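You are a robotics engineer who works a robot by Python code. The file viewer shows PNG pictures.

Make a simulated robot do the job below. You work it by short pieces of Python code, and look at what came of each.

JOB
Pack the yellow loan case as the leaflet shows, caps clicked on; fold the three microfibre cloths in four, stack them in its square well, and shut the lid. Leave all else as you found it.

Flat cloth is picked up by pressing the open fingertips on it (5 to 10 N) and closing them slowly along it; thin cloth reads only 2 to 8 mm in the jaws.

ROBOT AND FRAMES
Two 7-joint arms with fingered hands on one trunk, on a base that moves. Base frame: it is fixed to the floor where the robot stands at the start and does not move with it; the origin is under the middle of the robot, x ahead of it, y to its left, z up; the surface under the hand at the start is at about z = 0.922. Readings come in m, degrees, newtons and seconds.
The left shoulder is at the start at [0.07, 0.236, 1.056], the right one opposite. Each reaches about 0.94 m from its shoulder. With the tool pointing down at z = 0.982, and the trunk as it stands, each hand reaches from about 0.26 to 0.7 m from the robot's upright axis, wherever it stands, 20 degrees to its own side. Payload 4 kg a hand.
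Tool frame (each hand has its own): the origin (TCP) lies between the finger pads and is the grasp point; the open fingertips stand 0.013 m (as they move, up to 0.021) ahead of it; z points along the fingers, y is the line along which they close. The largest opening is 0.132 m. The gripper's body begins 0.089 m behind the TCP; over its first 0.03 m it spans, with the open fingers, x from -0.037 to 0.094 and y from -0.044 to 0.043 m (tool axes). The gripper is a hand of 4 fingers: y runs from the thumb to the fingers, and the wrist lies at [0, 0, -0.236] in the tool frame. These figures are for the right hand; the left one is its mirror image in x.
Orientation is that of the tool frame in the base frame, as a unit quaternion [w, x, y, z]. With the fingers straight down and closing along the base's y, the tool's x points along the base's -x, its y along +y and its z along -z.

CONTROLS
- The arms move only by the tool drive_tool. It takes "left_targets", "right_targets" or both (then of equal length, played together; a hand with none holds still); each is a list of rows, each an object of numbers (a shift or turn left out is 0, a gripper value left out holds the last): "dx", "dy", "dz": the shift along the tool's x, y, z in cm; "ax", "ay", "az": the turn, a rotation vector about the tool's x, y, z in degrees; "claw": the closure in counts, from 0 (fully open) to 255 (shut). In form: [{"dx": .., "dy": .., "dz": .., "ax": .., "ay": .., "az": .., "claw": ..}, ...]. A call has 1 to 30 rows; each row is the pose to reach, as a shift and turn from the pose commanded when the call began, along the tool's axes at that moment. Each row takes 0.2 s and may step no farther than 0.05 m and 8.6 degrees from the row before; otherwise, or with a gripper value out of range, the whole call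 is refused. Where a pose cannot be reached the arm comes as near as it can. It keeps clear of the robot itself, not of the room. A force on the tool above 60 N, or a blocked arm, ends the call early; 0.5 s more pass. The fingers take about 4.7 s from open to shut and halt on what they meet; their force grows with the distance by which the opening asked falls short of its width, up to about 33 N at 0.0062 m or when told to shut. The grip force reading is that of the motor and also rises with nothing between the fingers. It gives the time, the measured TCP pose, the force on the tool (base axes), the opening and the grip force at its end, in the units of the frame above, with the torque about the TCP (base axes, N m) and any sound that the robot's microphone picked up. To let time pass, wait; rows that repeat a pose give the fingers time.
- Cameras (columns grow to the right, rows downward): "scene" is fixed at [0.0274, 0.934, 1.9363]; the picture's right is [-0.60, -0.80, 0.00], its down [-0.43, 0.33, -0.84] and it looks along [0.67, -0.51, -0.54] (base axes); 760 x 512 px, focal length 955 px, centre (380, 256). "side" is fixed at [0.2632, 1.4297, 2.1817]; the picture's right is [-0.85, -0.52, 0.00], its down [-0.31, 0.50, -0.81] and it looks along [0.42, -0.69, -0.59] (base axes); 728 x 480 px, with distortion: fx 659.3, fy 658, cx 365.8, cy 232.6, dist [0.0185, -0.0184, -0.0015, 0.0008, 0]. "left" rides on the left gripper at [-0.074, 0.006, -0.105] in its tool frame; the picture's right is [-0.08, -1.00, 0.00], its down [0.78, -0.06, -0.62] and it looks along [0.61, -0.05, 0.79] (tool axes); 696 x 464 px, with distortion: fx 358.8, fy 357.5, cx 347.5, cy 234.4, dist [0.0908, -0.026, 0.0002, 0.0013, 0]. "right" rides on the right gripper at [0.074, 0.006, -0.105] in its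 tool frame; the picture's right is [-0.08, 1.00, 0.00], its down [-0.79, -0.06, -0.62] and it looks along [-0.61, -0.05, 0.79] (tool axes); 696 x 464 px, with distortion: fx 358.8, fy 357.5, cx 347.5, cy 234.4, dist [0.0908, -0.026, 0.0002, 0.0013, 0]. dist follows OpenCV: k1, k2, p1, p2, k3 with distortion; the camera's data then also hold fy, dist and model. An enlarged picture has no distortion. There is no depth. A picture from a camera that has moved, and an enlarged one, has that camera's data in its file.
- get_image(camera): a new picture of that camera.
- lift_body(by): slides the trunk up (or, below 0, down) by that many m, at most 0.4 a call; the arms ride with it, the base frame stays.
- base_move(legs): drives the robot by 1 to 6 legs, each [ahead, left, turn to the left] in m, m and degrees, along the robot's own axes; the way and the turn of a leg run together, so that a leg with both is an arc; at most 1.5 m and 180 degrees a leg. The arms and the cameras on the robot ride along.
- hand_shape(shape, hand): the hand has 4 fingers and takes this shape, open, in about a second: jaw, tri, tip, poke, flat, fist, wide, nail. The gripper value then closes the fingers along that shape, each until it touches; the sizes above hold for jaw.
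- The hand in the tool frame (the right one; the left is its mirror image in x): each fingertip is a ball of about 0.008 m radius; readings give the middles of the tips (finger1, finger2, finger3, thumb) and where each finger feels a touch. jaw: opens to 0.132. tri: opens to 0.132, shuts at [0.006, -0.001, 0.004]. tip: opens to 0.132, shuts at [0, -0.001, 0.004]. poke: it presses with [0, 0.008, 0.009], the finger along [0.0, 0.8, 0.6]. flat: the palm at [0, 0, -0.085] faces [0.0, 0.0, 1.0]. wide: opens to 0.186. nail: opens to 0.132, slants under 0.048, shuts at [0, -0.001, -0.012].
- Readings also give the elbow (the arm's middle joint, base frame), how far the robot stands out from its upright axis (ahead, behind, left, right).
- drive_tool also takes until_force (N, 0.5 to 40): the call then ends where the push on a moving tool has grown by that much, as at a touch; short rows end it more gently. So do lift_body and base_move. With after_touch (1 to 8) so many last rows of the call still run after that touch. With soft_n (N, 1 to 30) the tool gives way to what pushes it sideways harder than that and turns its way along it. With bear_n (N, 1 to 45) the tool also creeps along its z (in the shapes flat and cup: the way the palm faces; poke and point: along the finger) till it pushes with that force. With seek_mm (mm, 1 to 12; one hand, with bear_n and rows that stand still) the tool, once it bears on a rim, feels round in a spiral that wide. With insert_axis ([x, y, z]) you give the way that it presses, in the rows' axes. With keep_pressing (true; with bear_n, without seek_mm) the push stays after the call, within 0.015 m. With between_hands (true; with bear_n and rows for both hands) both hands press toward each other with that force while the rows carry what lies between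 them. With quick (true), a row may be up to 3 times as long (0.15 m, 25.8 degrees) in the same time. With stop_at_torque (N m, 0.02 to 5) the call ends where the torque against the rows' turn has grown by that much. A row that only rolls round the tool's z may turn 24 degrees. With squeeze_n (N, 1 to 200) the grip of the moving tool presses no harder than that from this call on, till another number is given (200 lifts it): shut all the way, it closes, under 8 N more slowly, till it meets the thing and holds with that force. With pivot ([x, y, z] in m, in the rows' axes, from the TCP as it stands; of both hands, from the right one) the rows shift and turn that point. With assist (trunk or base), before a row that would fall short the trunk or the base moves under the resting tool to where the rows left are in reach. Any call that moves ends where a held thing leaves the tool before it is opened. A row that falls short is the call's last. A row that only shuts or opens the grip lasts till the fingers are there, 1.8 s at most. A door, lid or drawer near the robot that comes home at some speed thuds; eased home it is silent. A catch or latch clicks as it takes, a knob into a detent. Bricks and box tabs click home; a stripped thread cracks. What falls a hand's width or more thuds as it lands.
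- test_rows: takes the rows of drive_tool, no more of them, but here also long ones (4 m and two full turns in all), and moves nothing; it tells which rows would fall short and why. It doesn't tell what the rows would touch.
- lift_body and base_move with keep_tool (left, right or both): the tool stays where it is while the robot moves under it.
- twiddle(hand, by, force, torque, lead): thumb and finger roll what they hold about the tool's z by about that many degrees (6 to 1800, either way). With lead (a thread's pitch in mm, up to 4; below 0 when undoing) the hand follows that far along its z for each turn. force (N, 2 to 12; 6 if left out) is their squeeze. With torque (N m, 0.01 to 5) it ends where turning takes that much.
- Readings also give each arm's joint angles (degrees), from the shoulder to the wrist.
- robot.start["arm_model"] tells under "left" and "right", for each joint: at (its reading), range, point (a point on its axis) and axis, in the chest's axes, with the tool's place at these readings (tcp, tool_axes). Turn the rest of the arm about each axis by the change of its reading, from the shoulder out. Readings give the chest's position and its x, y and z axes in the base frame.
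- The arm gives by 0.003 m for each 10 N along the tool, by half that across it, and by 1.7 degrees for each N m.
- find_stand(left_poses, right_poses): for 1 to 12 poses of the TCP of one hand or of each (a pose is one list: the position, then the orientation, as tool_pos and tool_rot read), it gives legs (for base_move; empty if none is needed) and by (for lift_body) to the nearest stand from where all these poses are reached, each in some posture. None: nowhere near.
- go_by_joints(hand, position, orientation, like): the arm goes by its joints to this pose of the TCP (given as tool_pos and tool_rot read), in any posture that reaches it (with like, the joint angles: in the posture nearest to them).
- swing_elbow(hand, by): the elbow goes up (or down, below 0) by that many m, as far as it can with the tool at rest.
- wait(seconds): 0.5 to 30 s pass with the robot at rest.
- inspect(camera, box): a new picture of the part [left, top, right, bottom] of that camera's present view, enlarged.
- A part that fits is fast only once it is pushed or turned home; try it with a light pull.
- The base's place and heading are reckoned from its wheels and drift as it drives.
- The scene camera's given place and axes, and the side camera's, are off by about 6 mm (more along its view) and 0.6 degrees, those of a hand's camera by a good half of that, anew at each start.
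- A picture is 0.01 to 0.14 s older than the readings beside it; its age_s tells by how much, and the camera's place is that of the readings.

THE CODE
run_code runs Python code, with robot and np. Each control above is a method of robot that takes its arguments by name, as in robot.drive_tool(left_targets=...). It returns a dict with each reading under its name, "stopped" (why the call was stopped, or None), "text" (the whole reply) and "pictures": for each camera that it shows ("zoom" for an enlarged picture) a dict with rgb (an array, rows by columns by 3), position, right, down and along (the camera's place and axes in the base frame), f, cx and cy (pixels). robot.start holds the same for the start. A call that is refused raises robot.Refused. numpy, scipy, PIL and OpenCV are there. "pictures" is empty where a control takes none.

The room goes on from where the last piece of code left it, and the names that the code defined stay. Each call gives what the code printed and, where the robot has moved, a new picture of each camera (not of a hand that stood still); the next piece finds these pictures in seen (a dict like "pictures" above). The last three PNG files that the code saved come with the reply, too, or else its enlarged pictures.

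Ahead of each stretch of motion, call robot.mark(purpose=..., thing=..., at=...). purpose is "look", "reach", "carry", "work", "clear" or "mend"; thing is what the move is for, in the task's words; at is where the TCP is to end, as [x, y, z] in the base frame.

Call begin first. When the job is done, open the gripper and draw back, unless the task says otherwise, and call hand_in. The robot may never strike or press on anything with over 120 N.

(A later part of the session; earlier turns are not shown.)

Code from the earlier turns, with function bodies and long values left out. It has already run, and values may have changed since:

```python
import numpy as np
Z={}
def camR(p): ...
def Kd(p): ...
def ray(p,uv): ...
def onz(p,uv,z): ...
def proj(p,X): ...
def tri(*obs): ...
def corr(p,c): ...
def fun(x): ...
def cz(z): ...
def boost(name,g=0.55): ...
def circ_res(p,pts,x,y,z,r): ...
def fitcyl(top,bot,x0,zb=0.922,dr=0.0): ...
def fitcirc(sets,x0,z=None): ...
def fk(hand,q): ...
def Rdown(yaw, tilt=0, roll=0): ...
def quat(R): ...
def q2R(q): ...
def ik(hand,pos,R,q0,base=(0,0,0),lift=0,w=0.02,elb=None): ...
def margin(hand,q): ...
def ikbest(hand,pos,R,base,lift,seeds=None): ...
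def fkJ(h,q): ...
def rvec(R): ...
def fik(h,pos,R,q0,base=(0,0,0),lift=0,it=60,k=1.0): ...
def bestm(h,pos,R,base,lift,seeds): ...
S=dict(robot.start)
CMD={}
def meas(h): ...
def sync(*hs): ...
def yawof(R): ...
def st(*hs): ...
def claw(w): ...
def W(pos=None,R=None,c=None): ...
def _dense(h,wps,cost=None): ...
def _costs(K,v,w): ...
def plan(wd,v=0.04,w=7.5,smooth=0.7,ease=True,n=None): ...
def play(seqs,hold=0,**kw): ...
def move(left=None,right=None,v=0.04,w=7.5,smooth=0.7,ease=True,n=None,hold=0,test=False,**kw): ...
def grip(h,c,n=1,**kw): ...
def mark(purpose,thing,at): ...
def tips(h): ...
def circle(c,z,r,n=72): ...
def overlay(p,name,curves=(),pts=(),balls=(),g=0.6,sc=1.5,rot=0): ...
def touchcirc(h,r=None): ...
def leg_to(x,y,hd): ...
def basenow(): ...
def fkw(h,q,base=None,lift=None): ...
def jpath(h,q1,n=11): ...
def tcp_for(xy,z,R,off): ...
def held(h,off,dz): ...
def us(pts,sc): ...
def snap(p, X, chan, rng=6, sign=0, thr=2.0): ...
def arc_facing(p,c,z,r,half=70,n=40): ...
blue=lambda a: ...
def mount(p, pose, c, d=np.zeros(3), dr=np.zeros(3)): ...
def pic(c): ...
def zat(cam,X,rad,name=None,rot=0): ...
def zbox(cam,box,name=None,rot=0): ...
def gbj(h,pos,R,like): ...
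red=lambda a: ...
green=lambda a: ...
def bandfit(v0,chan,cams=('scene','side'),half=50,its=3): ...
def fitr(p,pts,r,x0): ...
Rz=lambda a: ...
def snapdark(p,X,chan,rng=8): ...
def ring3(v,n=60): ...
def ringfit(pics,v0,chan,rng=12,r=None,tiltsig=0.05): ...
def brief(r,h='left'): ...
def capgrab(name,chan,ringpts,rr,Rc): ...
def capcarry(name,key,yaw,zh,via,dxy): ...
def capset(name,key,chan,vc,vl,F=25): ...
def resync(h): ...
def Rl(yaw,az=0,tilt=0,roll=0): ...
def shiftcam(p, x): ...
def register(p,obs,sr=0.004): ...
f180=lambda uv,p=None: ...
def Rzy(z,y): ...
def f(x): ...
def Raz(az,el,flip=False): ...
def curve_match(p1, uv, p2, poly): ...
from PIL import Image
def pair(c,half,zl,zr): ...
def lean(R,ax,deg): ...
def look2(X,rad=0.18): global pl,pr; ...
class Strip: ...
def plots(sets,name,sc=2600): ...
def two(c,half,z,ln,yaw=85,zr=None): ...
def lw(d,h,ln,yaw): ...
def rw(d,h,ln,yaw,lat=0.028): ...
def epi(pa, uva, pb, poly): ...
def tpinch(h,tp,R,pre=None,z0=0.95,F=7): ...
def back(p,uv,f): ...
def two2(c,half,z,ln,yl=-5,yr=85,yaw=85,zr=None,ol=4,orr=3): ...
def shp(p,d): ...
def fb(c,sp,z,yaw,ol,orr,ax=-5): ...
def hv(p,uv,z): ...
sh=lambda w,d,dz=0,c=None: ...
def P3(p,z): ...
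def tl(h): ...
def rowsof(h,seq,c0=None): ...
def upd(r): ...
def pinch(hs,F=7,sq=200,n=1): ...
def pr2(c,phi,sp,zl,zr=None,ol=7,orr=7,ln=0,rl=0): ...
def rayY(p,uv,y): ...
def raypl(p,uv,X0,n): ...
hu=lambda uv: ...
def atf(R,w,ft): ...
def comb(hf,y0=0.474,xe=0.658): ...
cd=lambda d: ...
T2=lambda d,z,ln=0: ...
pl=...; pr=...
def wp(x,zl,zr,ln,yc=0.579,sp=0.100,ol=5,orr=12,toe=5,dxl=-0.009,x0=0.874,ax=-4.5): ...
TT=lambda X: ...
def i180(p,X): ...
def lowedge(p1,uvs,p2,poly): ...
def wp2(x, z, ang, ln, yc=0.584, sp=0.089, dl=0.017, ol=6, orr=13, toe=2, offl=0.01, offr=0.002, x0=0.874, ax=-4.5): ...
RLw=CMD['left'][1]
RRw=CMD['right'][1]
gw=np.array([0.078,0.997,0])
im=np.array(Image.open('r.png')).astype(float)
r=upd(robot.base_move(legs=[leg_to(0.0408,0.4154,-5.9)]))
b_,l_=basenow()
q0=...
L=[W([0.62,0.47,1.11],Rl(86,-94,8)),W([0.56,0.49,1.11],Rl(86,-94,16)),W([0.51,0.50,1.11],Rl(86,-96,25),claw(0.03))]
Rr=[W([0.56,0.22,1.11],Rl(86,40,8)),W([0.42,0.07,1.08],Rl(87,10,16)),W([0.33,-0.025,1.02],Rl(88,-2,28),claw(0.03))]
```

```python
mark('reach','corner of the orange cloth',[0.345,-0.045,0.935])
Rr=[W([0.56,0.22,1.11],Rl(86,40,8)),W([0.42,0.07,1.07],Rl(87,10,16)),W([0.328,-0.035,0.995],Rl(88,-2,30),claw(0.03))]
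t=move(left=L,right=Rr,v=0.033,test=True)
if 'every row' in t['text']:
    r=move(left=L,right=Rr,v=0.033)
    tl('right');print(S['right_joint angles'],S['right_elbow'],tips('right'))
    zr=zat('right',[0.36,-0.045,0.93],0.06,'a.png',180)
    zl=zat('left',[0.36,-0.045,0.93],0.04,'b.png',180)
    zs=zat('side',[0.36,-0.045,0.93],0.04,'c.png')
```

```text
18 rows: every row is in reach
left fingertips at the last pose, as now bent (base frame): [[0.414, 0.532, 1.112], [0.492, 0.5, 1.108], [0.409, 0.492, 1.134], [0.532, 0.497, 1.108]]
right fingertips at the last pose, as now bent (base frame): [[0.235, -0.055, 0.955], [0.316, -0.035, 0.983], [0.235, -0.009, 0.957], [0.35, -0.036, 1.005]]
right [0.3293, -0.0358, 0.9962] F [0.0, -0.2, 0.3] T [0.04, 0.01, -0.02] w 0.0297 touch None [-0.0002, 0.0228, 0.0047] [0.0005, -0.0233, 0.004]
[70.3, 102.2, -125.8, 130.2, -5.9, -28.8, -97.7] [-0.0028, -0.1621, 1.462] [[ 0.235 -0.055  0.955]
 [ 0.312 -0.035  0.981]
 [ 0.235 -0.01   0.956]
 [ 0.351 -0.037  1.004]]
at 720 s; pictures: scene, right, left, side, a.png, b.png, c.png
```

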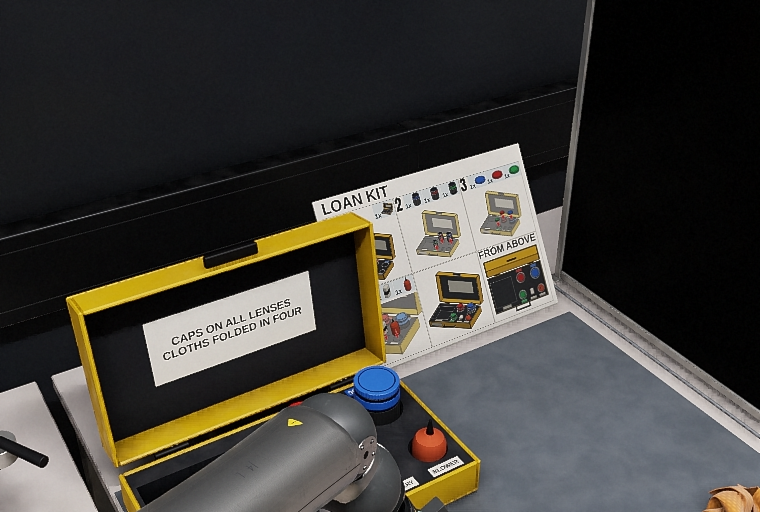

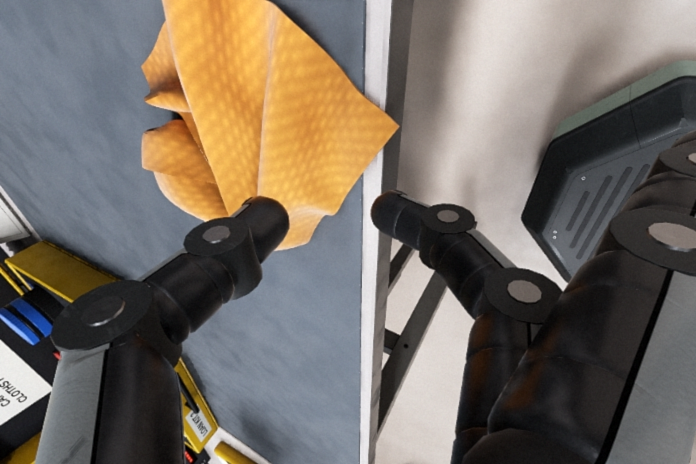

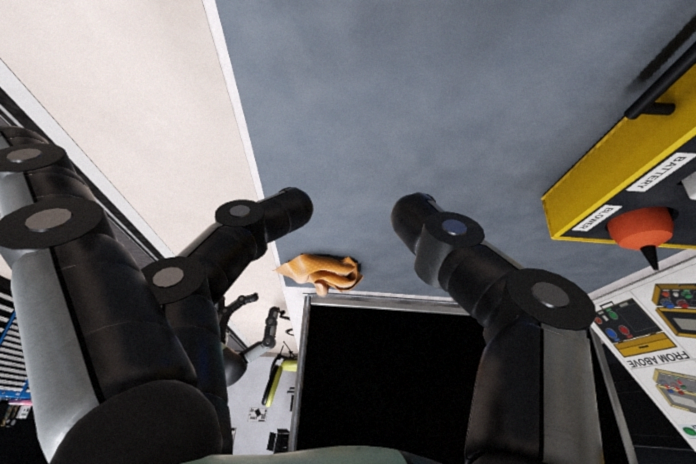

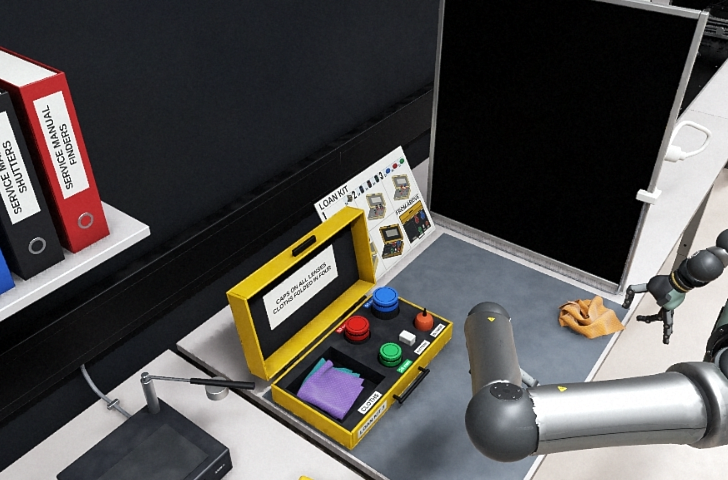

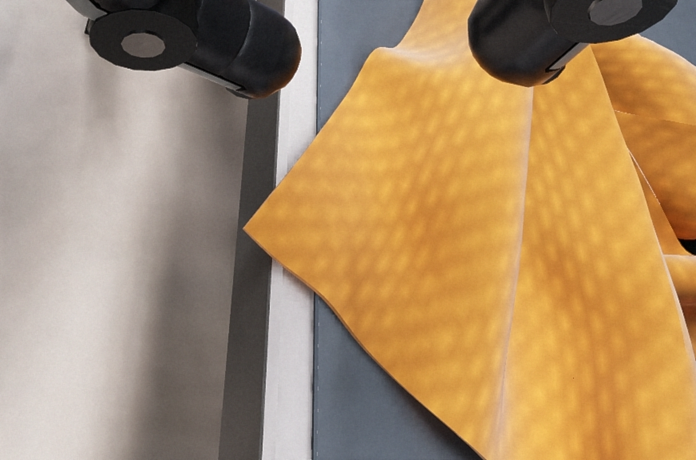

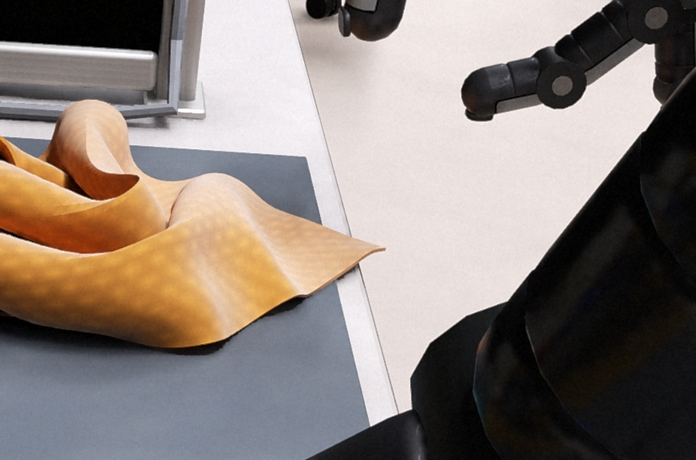

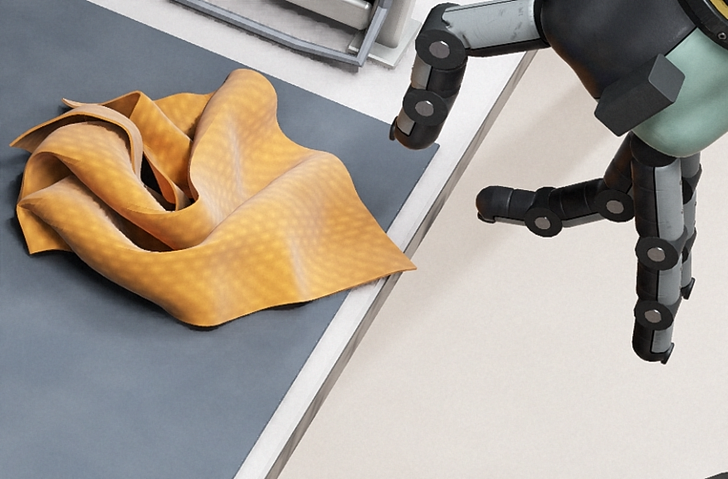

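```python
for z in (0.92,0.924,0.928):
    print(z,'corner',onz(zr,f180((243,228)),z),'edges',onz(zr,f180((315,135)),z),onz(zr,f180((315,292)),z),'table edge',onz(zr,f180((274,190)),z-0.004),onz(zr,f180((269,290)),z-0.004),'mat',onz(zr,f180((315,330)),z-0.002))
print(tri((zr,f180((243,228))),(zs,(417,268))),tri((zr,f180((243,228))),(zl,f180((386,250)))))
print(proj(zs,tips('right')[[1,3]]).round(), i180(zl,tips('right')[[1,3]]))
print('table lower edge',raypl if False else '', [onz(zr,f180((236,228)),z) for z in (0.90,0.895,0.89)])
```

```text
0.92 corner [ 0.337 -0.042  0.92 ] edges [ 0.359 -0.013  0.92 ] [ 0.356 -0.056  0.92 ] table edge [ 0.348 -0.029  0.916] [ 0.346 -0.055  0.916] mat [ 0.356 -0.064  0.918]
0.924 corner [ 0.335 -0.044  0.924] edges [ 0.357 -0.016  0.924] [ 0.353 -0.057  0.924] table edge [ 0.346 -0.031  0.92 ] [ 0.344 -0.056  0.92 ] mat [ 0.354 -0.065  0.922]
0.928 corner [ 0.334 -0.045  0.928] edges [ 0.355 -0.018  0.928] [ 0.351 -0.059  0.928] table edge [ 0.344 -0.033  0.924] [ 0.342 -0.057  0.924] mat [ 0.352 -0.066  0.926]
(array([ 0.335, -0.044,  0.925]), array([0., 0.])) (array([ 0.342, -0.044,  0.922]), array([0.005, 0.005]))
[[495. 207.]
 [417. 133.]] [[526.  97.]
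 [413.  16.]]
table lower edge  [array([ 0.344, -0.034,  0.9  ]), array([ 0.346, -0.032,  0.895]), array([ 0.349, -0.03 ,  0.89 ])]
at 720 s; pictures: none, as the robot has not moved
```

```python
Ro=Rl(91,1,38);tho=np.array([0.0005,-0.0233,0.004]);TO=lambda X:np.array(X)-Ro@tho
print(TO([0.367,-0.040,0.938])+Ro@np.array([0,0.0228,0.0047]))
Rr=[W(TO([0.352,-0.040,0.965]),Ro),W(TO([0.353,-0.040,0.938]),Ro),W(TO([0.366,-0.040,0.9375]),Ro)]
t=move(right=Rr,v=0.012,test=True)
if 'every row' in t['text']:
    r=move(right=Rr,v=0.012,smooth=0.3,until_force=4)
    tl('right');print(tips('right'))
    zr=zat('right',[0.35,-0.043,0.925],0.04,'a.png',180)
    zl=zat('left',[0.35,-0.045,0.925],0.03,'b.png',180)
    zs=zat('side',[0.35,-0.045,0.925],0.03,'c.png')
```

```text
[ 0.331 -0.04   0.909]
9 rows: every row is in reach
right fingertips at the last pose, as now bent (base frame): [[0.261, -0.064, 0.874], [0.332, -0.04, 0.91], [0.258, -0.018, 0.875], [0.369, -0.04, 0.94]]
right [0.3465, -0.0397, 0.928] F [-0.1, 0.1, -0.2] T [-0.01, -0.03, -0.03] w 0.0297 touch None [-0.0002, 0.0228, 0.0047] [0.0005, -0.0233, 0.004]
[[ 0.26  -0.064  0.874]
 [ 0.331 -0.04   0.91 ]
 [ 0.257 -0.019  0.875]
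 [ 0.367 -0.04   0.939]]
at 724 s; pictures: scene, right, side, a.png, b.png, c.png
```

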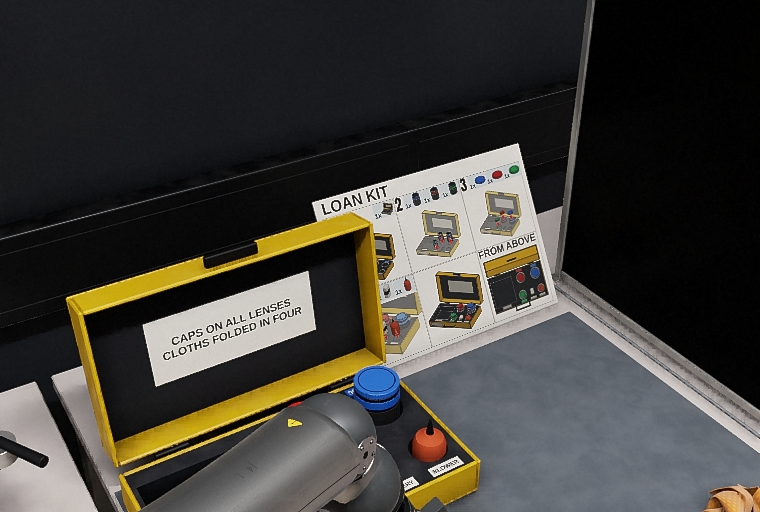

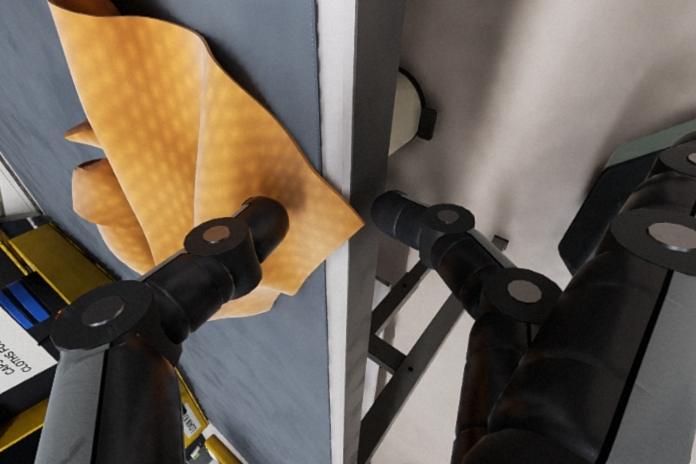

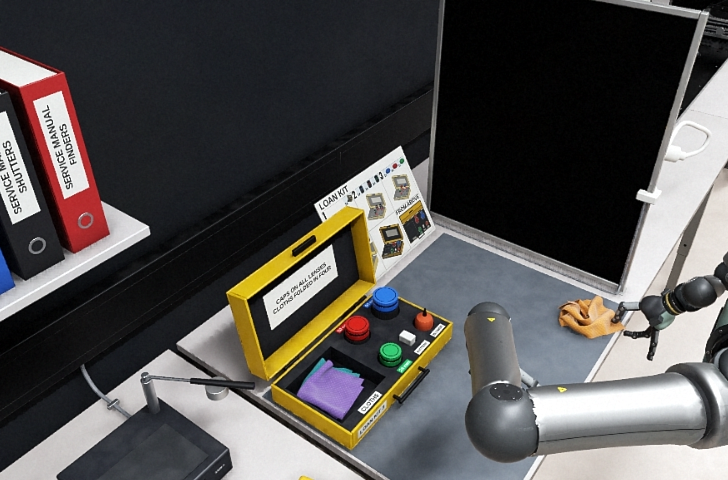

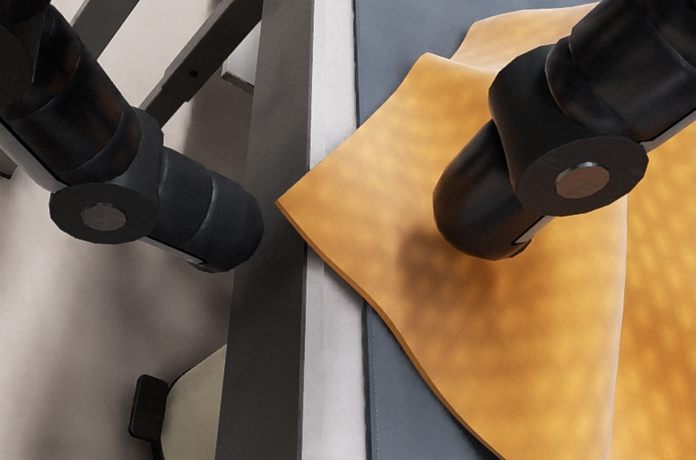

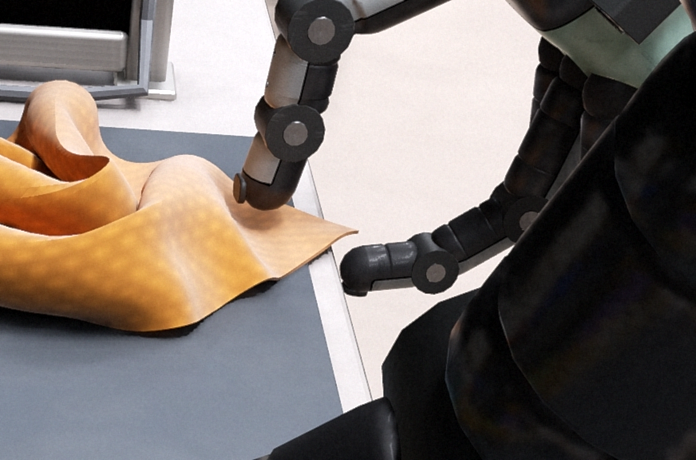

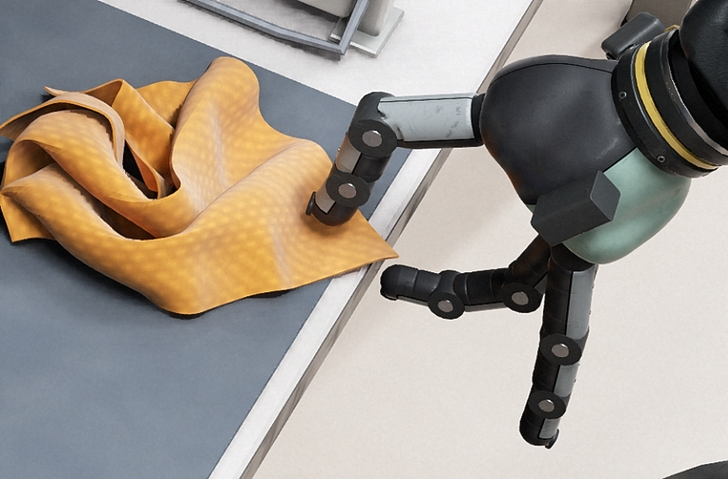

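```python
mark('work','corner of the orange cloth',[0.326,-0.041,0.922])
p,R=CMD['right']
r=move(right=[W(p+[0,0,-0.011],Ro)],v=0.002,until_force=1.5,ease=False)
tl('right');print(tips('right'))
sync('right');p=CMD['right'][0]
zr=zat('right',[0.35,-0.043,0.925],0.04,'a.png',180)
Fz=S['right_wrist_force'][2];print(Fz)
r=move(right=[W(p+[-0.020,-0.001,-0.0012-0.0005*max(Fz,0)],Ro)],v=0.005)
tl('right');print(tips('right'))
zr=zat('right',[0.335,-0.043,0.925],0.04,'b.png',180)
zl=zat('left',[0.34,-0.045,0.925],0.03,'c.png',180)
```

```text
STOPPED: stopped in row 6 (right hand): the force on the tool changed by as much as was asked; the commanded pose now lies on the row's line, as far along as the tool got
right [0.3477, -0.0399, 0.9213] F [-0.2, 0.0, 0.1] T [0.02, -0.02, -0.01] w 0.0302 touch None [-0.0002, 0.0228, 0.0047] [-0.0003, -0.0238, 0.003]
[[ 0.261 -0.064  0.867]
 [ 0.333 -0.04   0.904]
 [ 0.258 -0.019  0.868]
 [ 0.368 -0.039  0.934]]
0.1
right [0.327, -0.0411, 0.9214] F [0.2, 0.1, 0.0] T [-0.01, 0.03, -0.03] w 0.0296 touch None [-0.0002, 0.0228, 0.0047] [-0.0005, -0.0241, 0.0041]
[[ 0.241 -0.065  0.867]
 [ 0.312 -0.041  0.904]
 [ 0.238 -0.02   0.868]
 [ 0.348 -0.04   0.933]]
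at 728 s; pictures: scene, right, side, a.png, b.png, c.png
```

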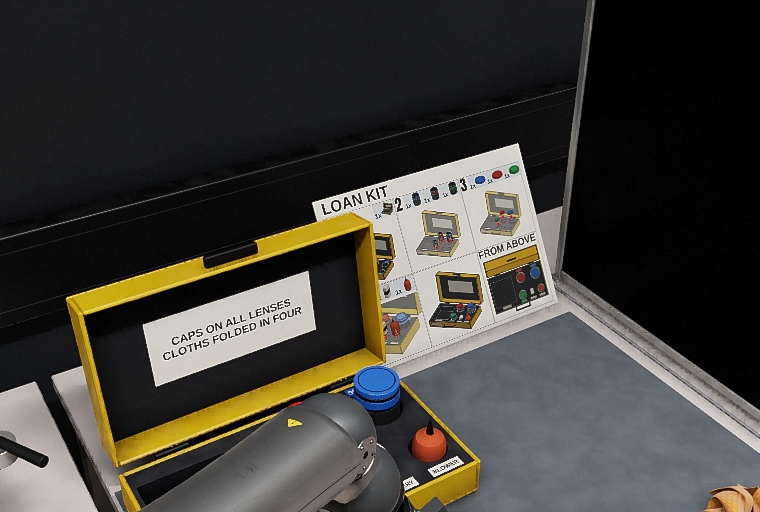

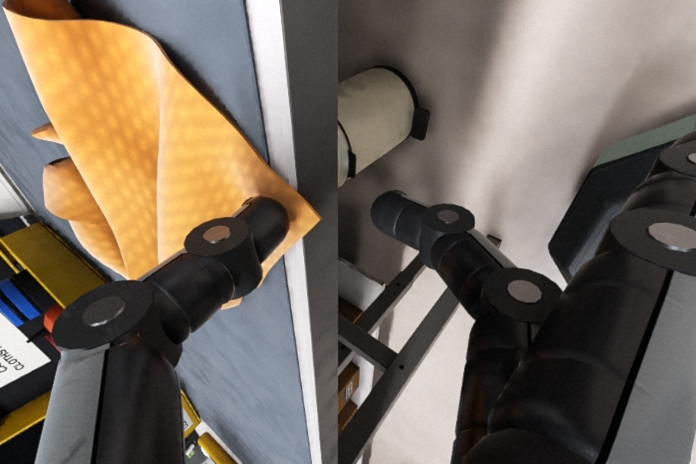

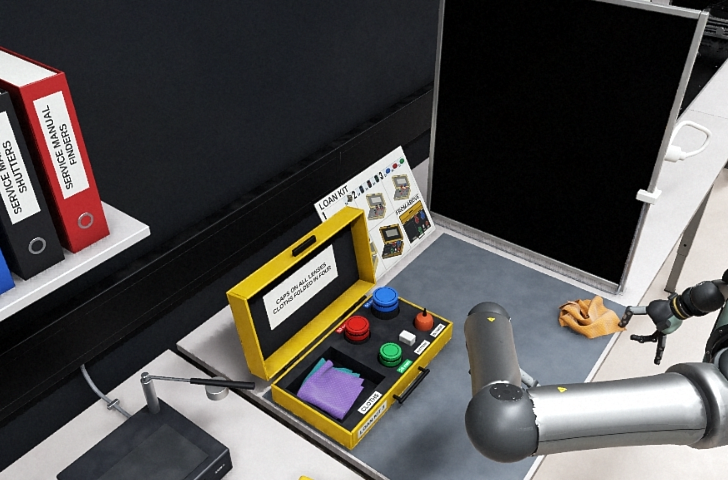

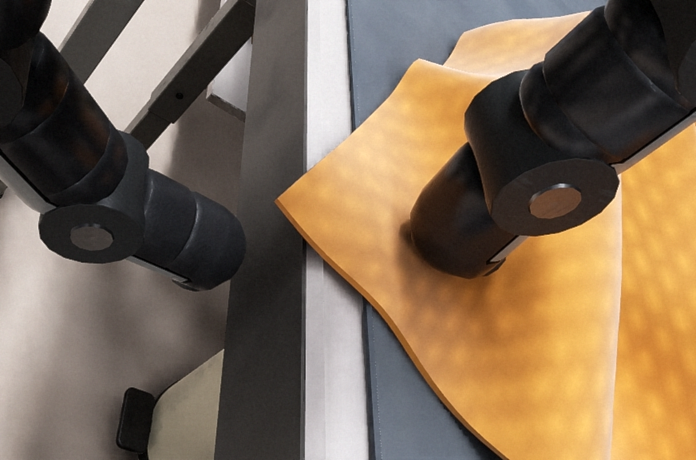

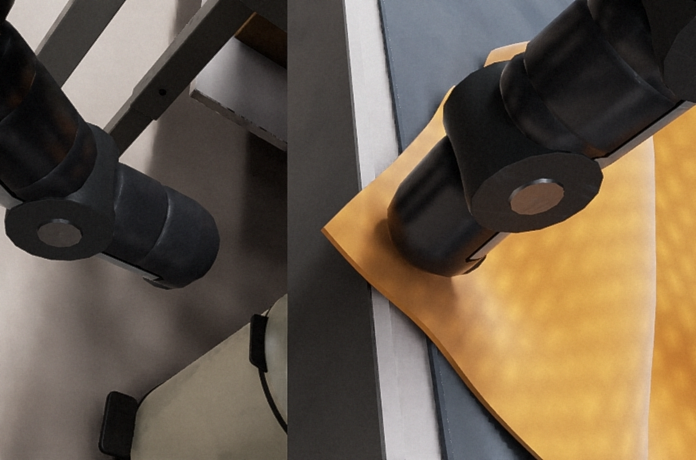

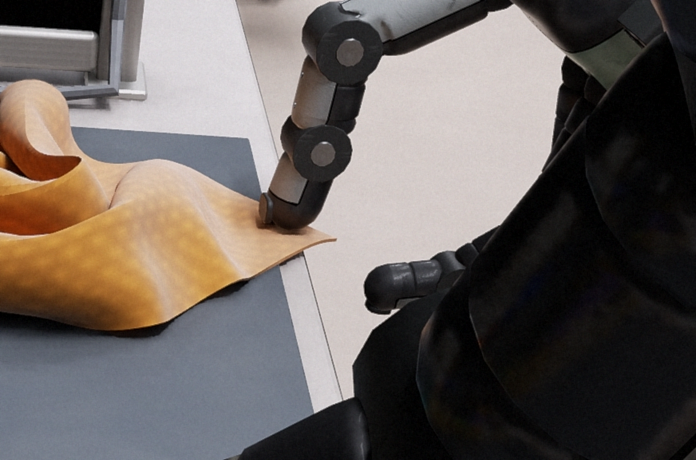

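```python
mark('mend','corner of the orange cloth',[0.328,-0.041,0.917])
r=move(right=[W([0.330,-0.041,0.926],Ro),W([0.345,-0.040,0.926],Ro),W([0.3465,-0.040,0.917],Ro)],v=0.007,smooth=0.2)
tl('right');print(tips('right'))
Fz=S['right_wrist_force'][2]
dz=float(np.clip((Fz-3.0)*0.0007,-0.002,0.002))
r=move(right=[W([0.337,-0.0405,0.917+dz],Ro),W([0.328,-0.041,0.9155+dz],Ro)],v=0.004)
tl('right');print(tips('right'))
zr=zat('right',[0.335,-0.043,0.925],0.04,'b.png',180)
zl=zat('left',[0.34,-0.045,0.925],0.03,'c.png',180)
```

```text
right [0.3456, -0.0402, 0.9203] F [-1.8, -1.7, 6.5] T [0.0, -0.11, -0.07] w 0.0302 touch None [-0.0002, 0.0228, 0.0047] [-0.0002, -0.0242, 0.0028]
[[ 0.26  -0.064  0.866]
 [ 0.331 -0.04   0.902]
 [ 0.257 -0.019  0.867]
 [ 0.366 -0.04   0.933]]
right [0.3282, -0.0407, 0.9194] F [0.7, -0.1, 2.6] T [0.0, -0.02, -0.03] w 0.0297 touch None [-0.0002, 0.0228, 0.0047] [-0.0002, -0.0242, 0.0028]
[[ 0.242 -0.065  0.865]
 [ 0.313 -0.041  0.902]
 [ 0.239 -0.019  0.866]
 [ 0.349 -0.04   0.932]]
at 731 s; pictures: scene, side, b.png, c.png
```

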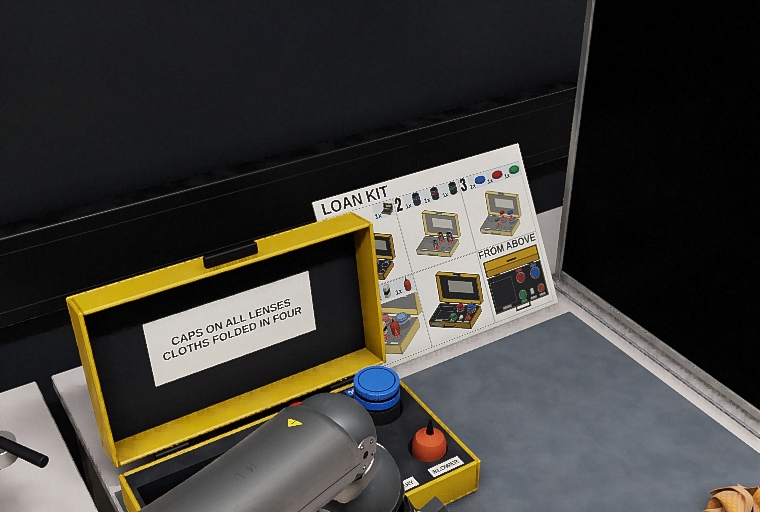

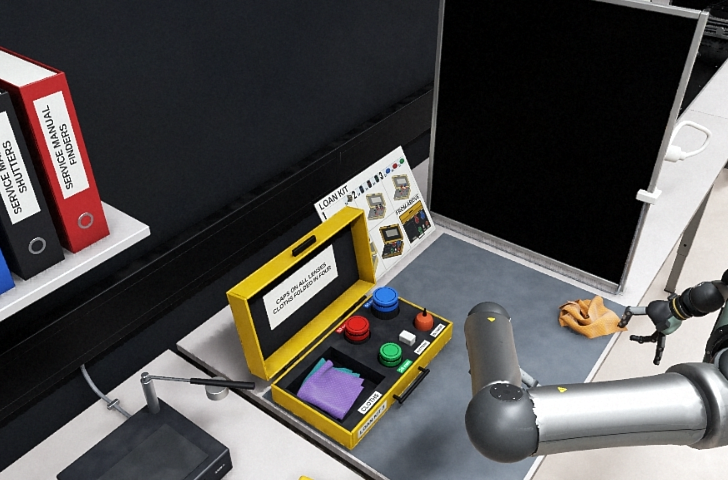

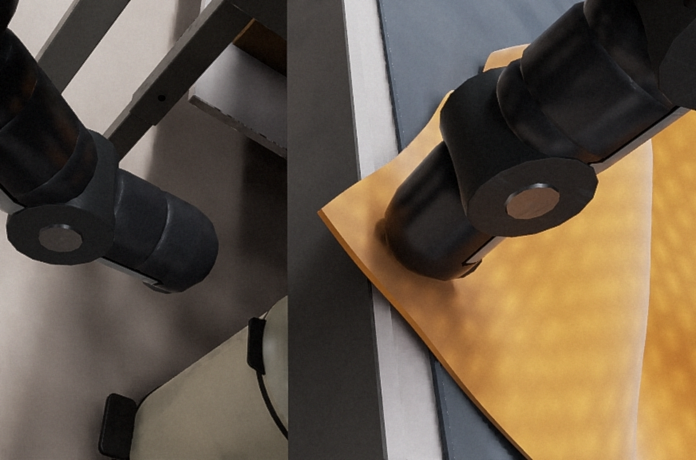

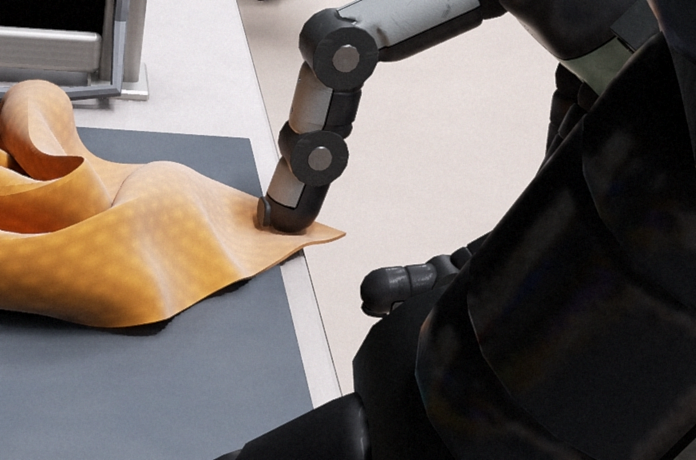

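```python
Ro=Rl(91,1,54)
Rr=[W(np.array([0.351,-0.040,0.939])-Rl(91,1,44)@tho,Rl(91,1,44)),W(TO([0.3605,-0.040,0.938]),Ro),W(TO([0.3605,-0.040,0.929]),Ro)]
print(TO([0.3605,-0.040,0.929])+Ro@np.array([0,0.0228,0.0047]))
t=move(right=Rr,v=0.007,smooth=0.2,test=True)
if 'every row' in t['text']:
    r=move(right=Rr,v=0.007,smooth=0.2)
    tl('right');print(tips('right'))
    Fz=S['right_wrist_force'][2]
    dz=float(np.clip((Fz-3.5)*0.0006,-0.002,0.002))
    r=move(right=[W(TO([0.353,-0.0405,0.9285+dz]),Ro),W(TO([0.345,-0.041,0.927+dz]),Ro)],v=0.004)
    tl('right');print(tips('right'))
    zr=zat('right',[0.335,-0.043,0.925],0.04,'b.png',180)
    zl=zat('left',[0.34,-0.045,0.925],0.03,'c.png',180)
```

```text
[ 0.334 -0.04   0.891]
6 rows: every row is in reach
right fingertips at the last pose, as now bent (base frame): [[0.275, -0.064, 0.838], [0.334, -0.04, 0.892], [0.272, -0.018, 0.838], [0.36, -0.04, 0.932]]
right [0.3429, -0.0398, 0.9145] F [-0.7, -0.1, 2.1] T [0.03, 0.0, -0.01] w 0.0305 touch None [-0.0002, 0.0228, 0.0047] [0.0008, -0.025, 0.0043]
[[ 0.275 -0.064  0.839]
 [ 0.333 -0.04   0.893]
 [ 0.271 -0.019  0.839]
 [ 0.361 -0.04   0.932]]
right [0.3281, -0.0408, 0.9123] F [1.5, 0.0, 3.8] T [0.01, -0.02, -0.03] w 0.0305 touch None [-0.0002, 0.0228, 0.0047] [0.0, -0.0249, 0.0046]
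[[ 0.26  -0.065  0.836]
 [ 0.319 -0.041  0.891]
 [ 0.257 -0.02   0.837]
 [ 0.346 -0.04   0.93 ]]
at 735 s; pictures: scene, right, side, b.png, c.png
```

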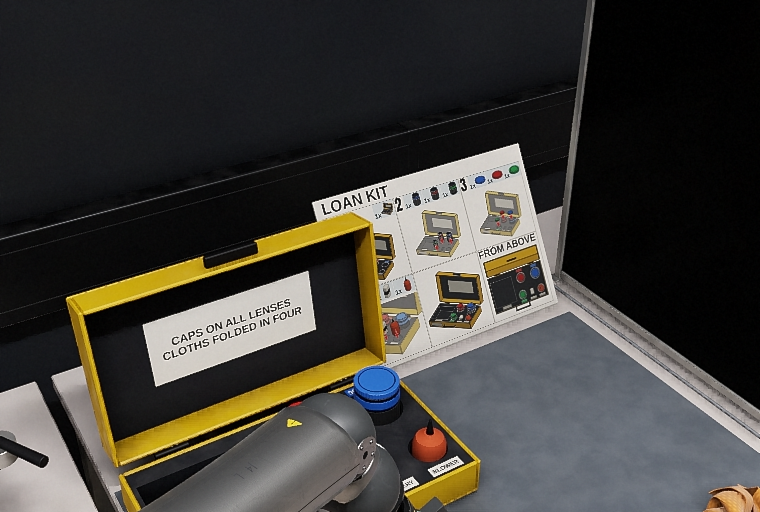

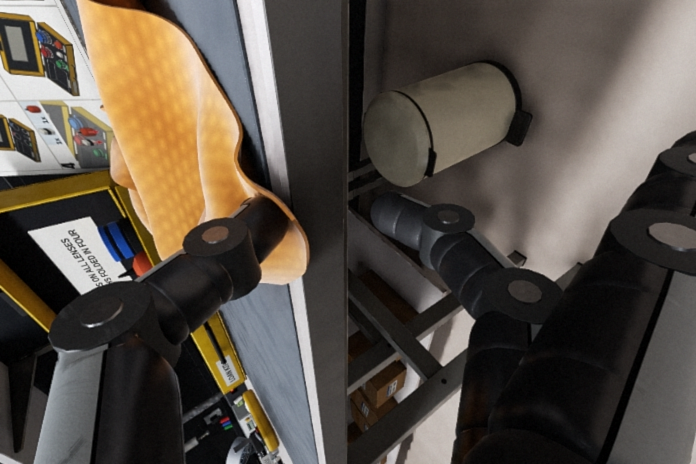

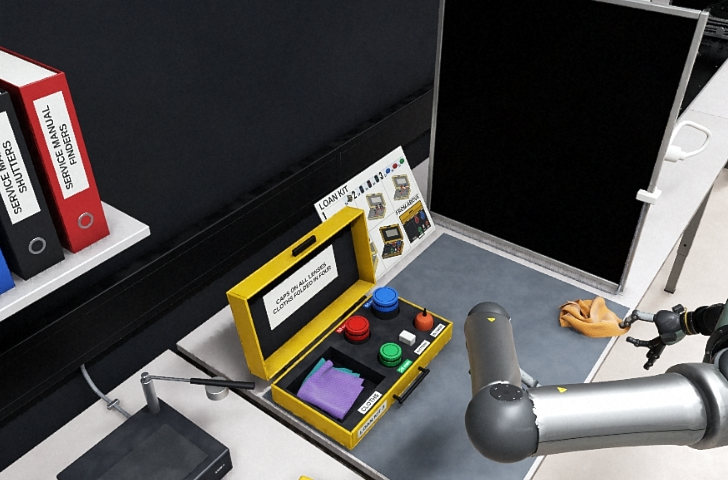

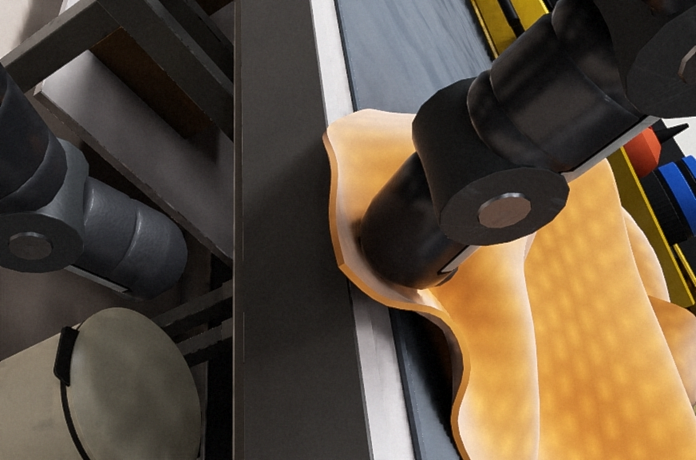

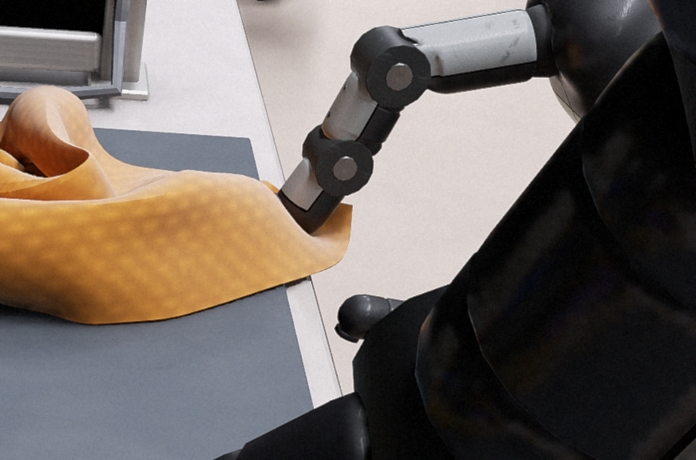

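```python
mark('reach','corner of the orange cloth',[0.330,-0.041,0.928])
r=move(right=[W([0.329,-0.041,0.9275],Ro,claw(0.024))],v=0.006)
tl('right');print(tips('right'))
zr=zat('right',[0.335,-0.043,0.925],0.04,'b.png',180)
zl=zat('left',[0.34,-0.045,0.925],0.03,'c.png',180)
zs=zat('side',[0.34,-0.045,0.925],0.03,'a.png')
```

```text
right [0.3282, -0.0408, 0.9293] F [0.3, 0.0, -0.2] T [0.03, 0.02, -0.01] w 0.0232 touch None [-0.0003, 0.0197, 0.0042] [0.0, -0.0211, 0.0042]
[[ 0.262 -0.065  0.855]
 [ 0.32  -0.041  0.911]
 [ 0.257 -0.02   0.854]
 [ 0.344 -0.04   0.944]]
at 736 s; pictures: scene, right, side, b.png, c.png, a.png
```

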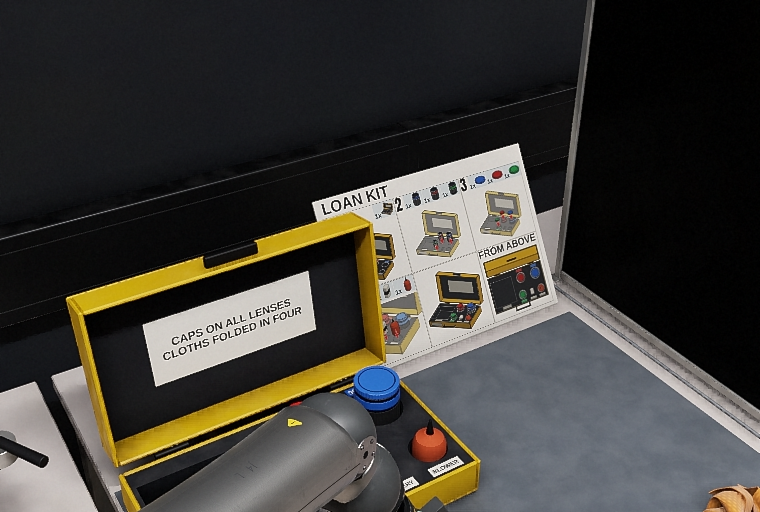

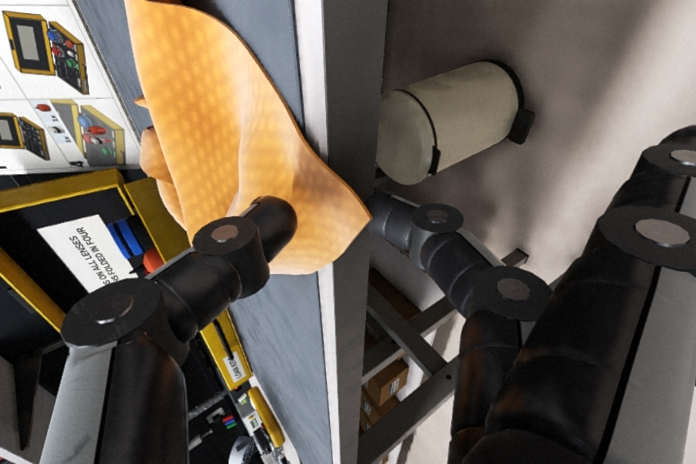

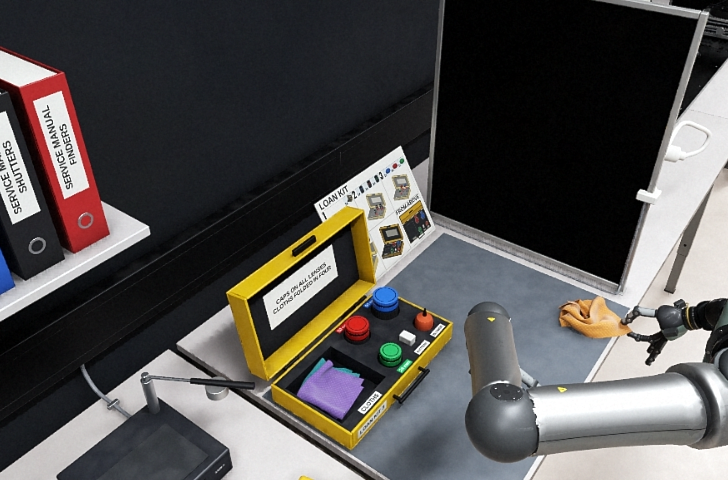

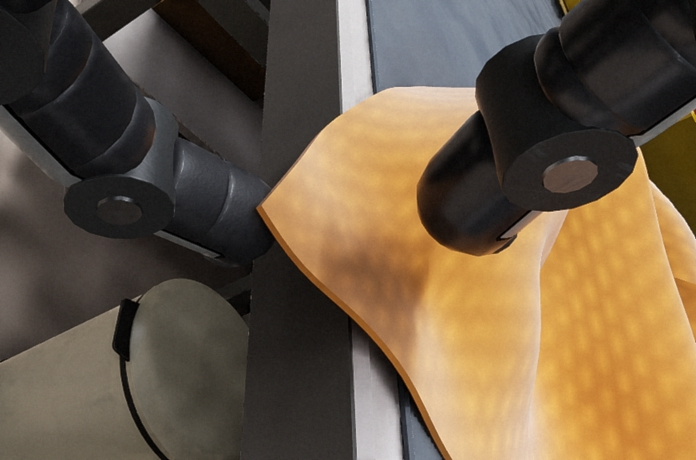

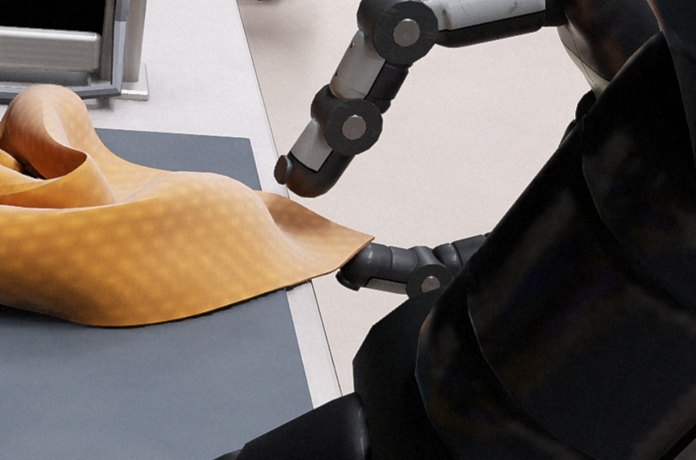

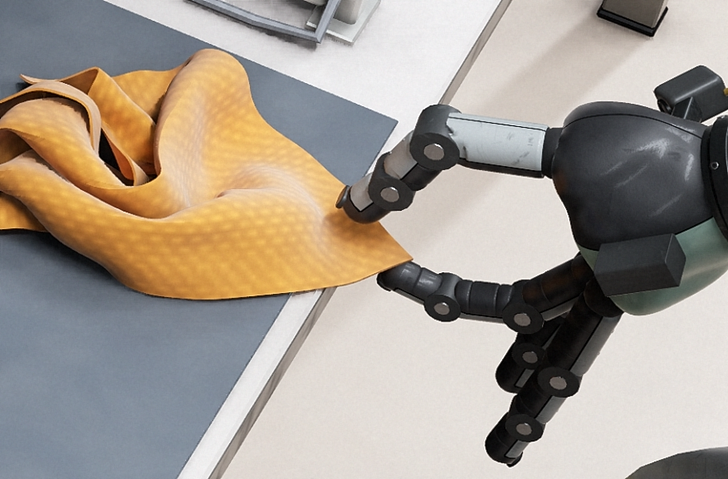

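```python
pt=proj(zs,tips('right')[[1,3]]);print(pt.round());off=(pt-np.array([(397,275),(362,202)])).mean(0);print(off)
T,res=tri((zr,f180((257,208))),(zs,tuple(np.array([413,259])+off)));print(T,res)
for z in (0.92,0.925):print(onz(zr,f180((257,208)),z),onz(zr,f180((330,125)),z),onz(zr,f180((340,305)),z),'table edge',onz(zr,f180((351,340)),z-0.005))
```

```text
[[400. 283.]
 [363. 211.]]
[2.014 8.116]
[ 0.317 -0.045  0.919] [0.001 0.001]
[ 0.316 -0.046  0.92 ] [ 0.341 -0.011  0.92 ] [ 0.338 -0.054  0.92 ] table edge [ 0.349 -0.055  0.915]
[ 0.31  -0.052  0.925] [ 0.333 -0.02   0.925] [ 0.33  -0.06   0.925] table edge [ 0.341 -0.06   0.92 ]
at 736 s; pictures: none, as the robot has not moved
```

```python
r=move(right=[W([0.333,-0.041,0.9255],Ro),W([0.3375,-0.041,0.9265],Ro),W([0.3365,-0.041,0.934],Ro,claw(0.018))],v=0.004,smooth=0.2)
tl('right')
r=grip('right',255)
tl('right');print(tips('right'))
zr=zat('right',[0.335,-0.043,0.93],0.04,'b.png',180)
zl=zat('left',[0.34,-0.045,0.93],0.03,'c.png',180)
zs=zat('side',[0.34,-0.045,0.93],0.03,'a.png')
```

```text
right [0.3364, -0.0405, 0.9351] F [0.0, -0.2, 0.0] T [0.03, 0.01, 0.0] w 0.0158 touch None [-0.0001, 0.0144, 0.0052] [0.0003, -0.0171, 0.0036]
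right [0.3362, -0.0407, 0.9354] F [0.0, 0.0, 0.1] T [0.02, 0.03, -0.02] w 0.0 touch None [0.0, 0.0118, 0.006] [0.0, -0.0055, 0.0042]
[[ 0.277 -0.065  0.862]
 [ 0.334 -0.041  0.922]
 [ 0.276 -0.019  0.863]
 [ 0.343 -0.041  0.937]]
at 739 s; pictures: scene, right, side, b.png, c.png, a.png
```

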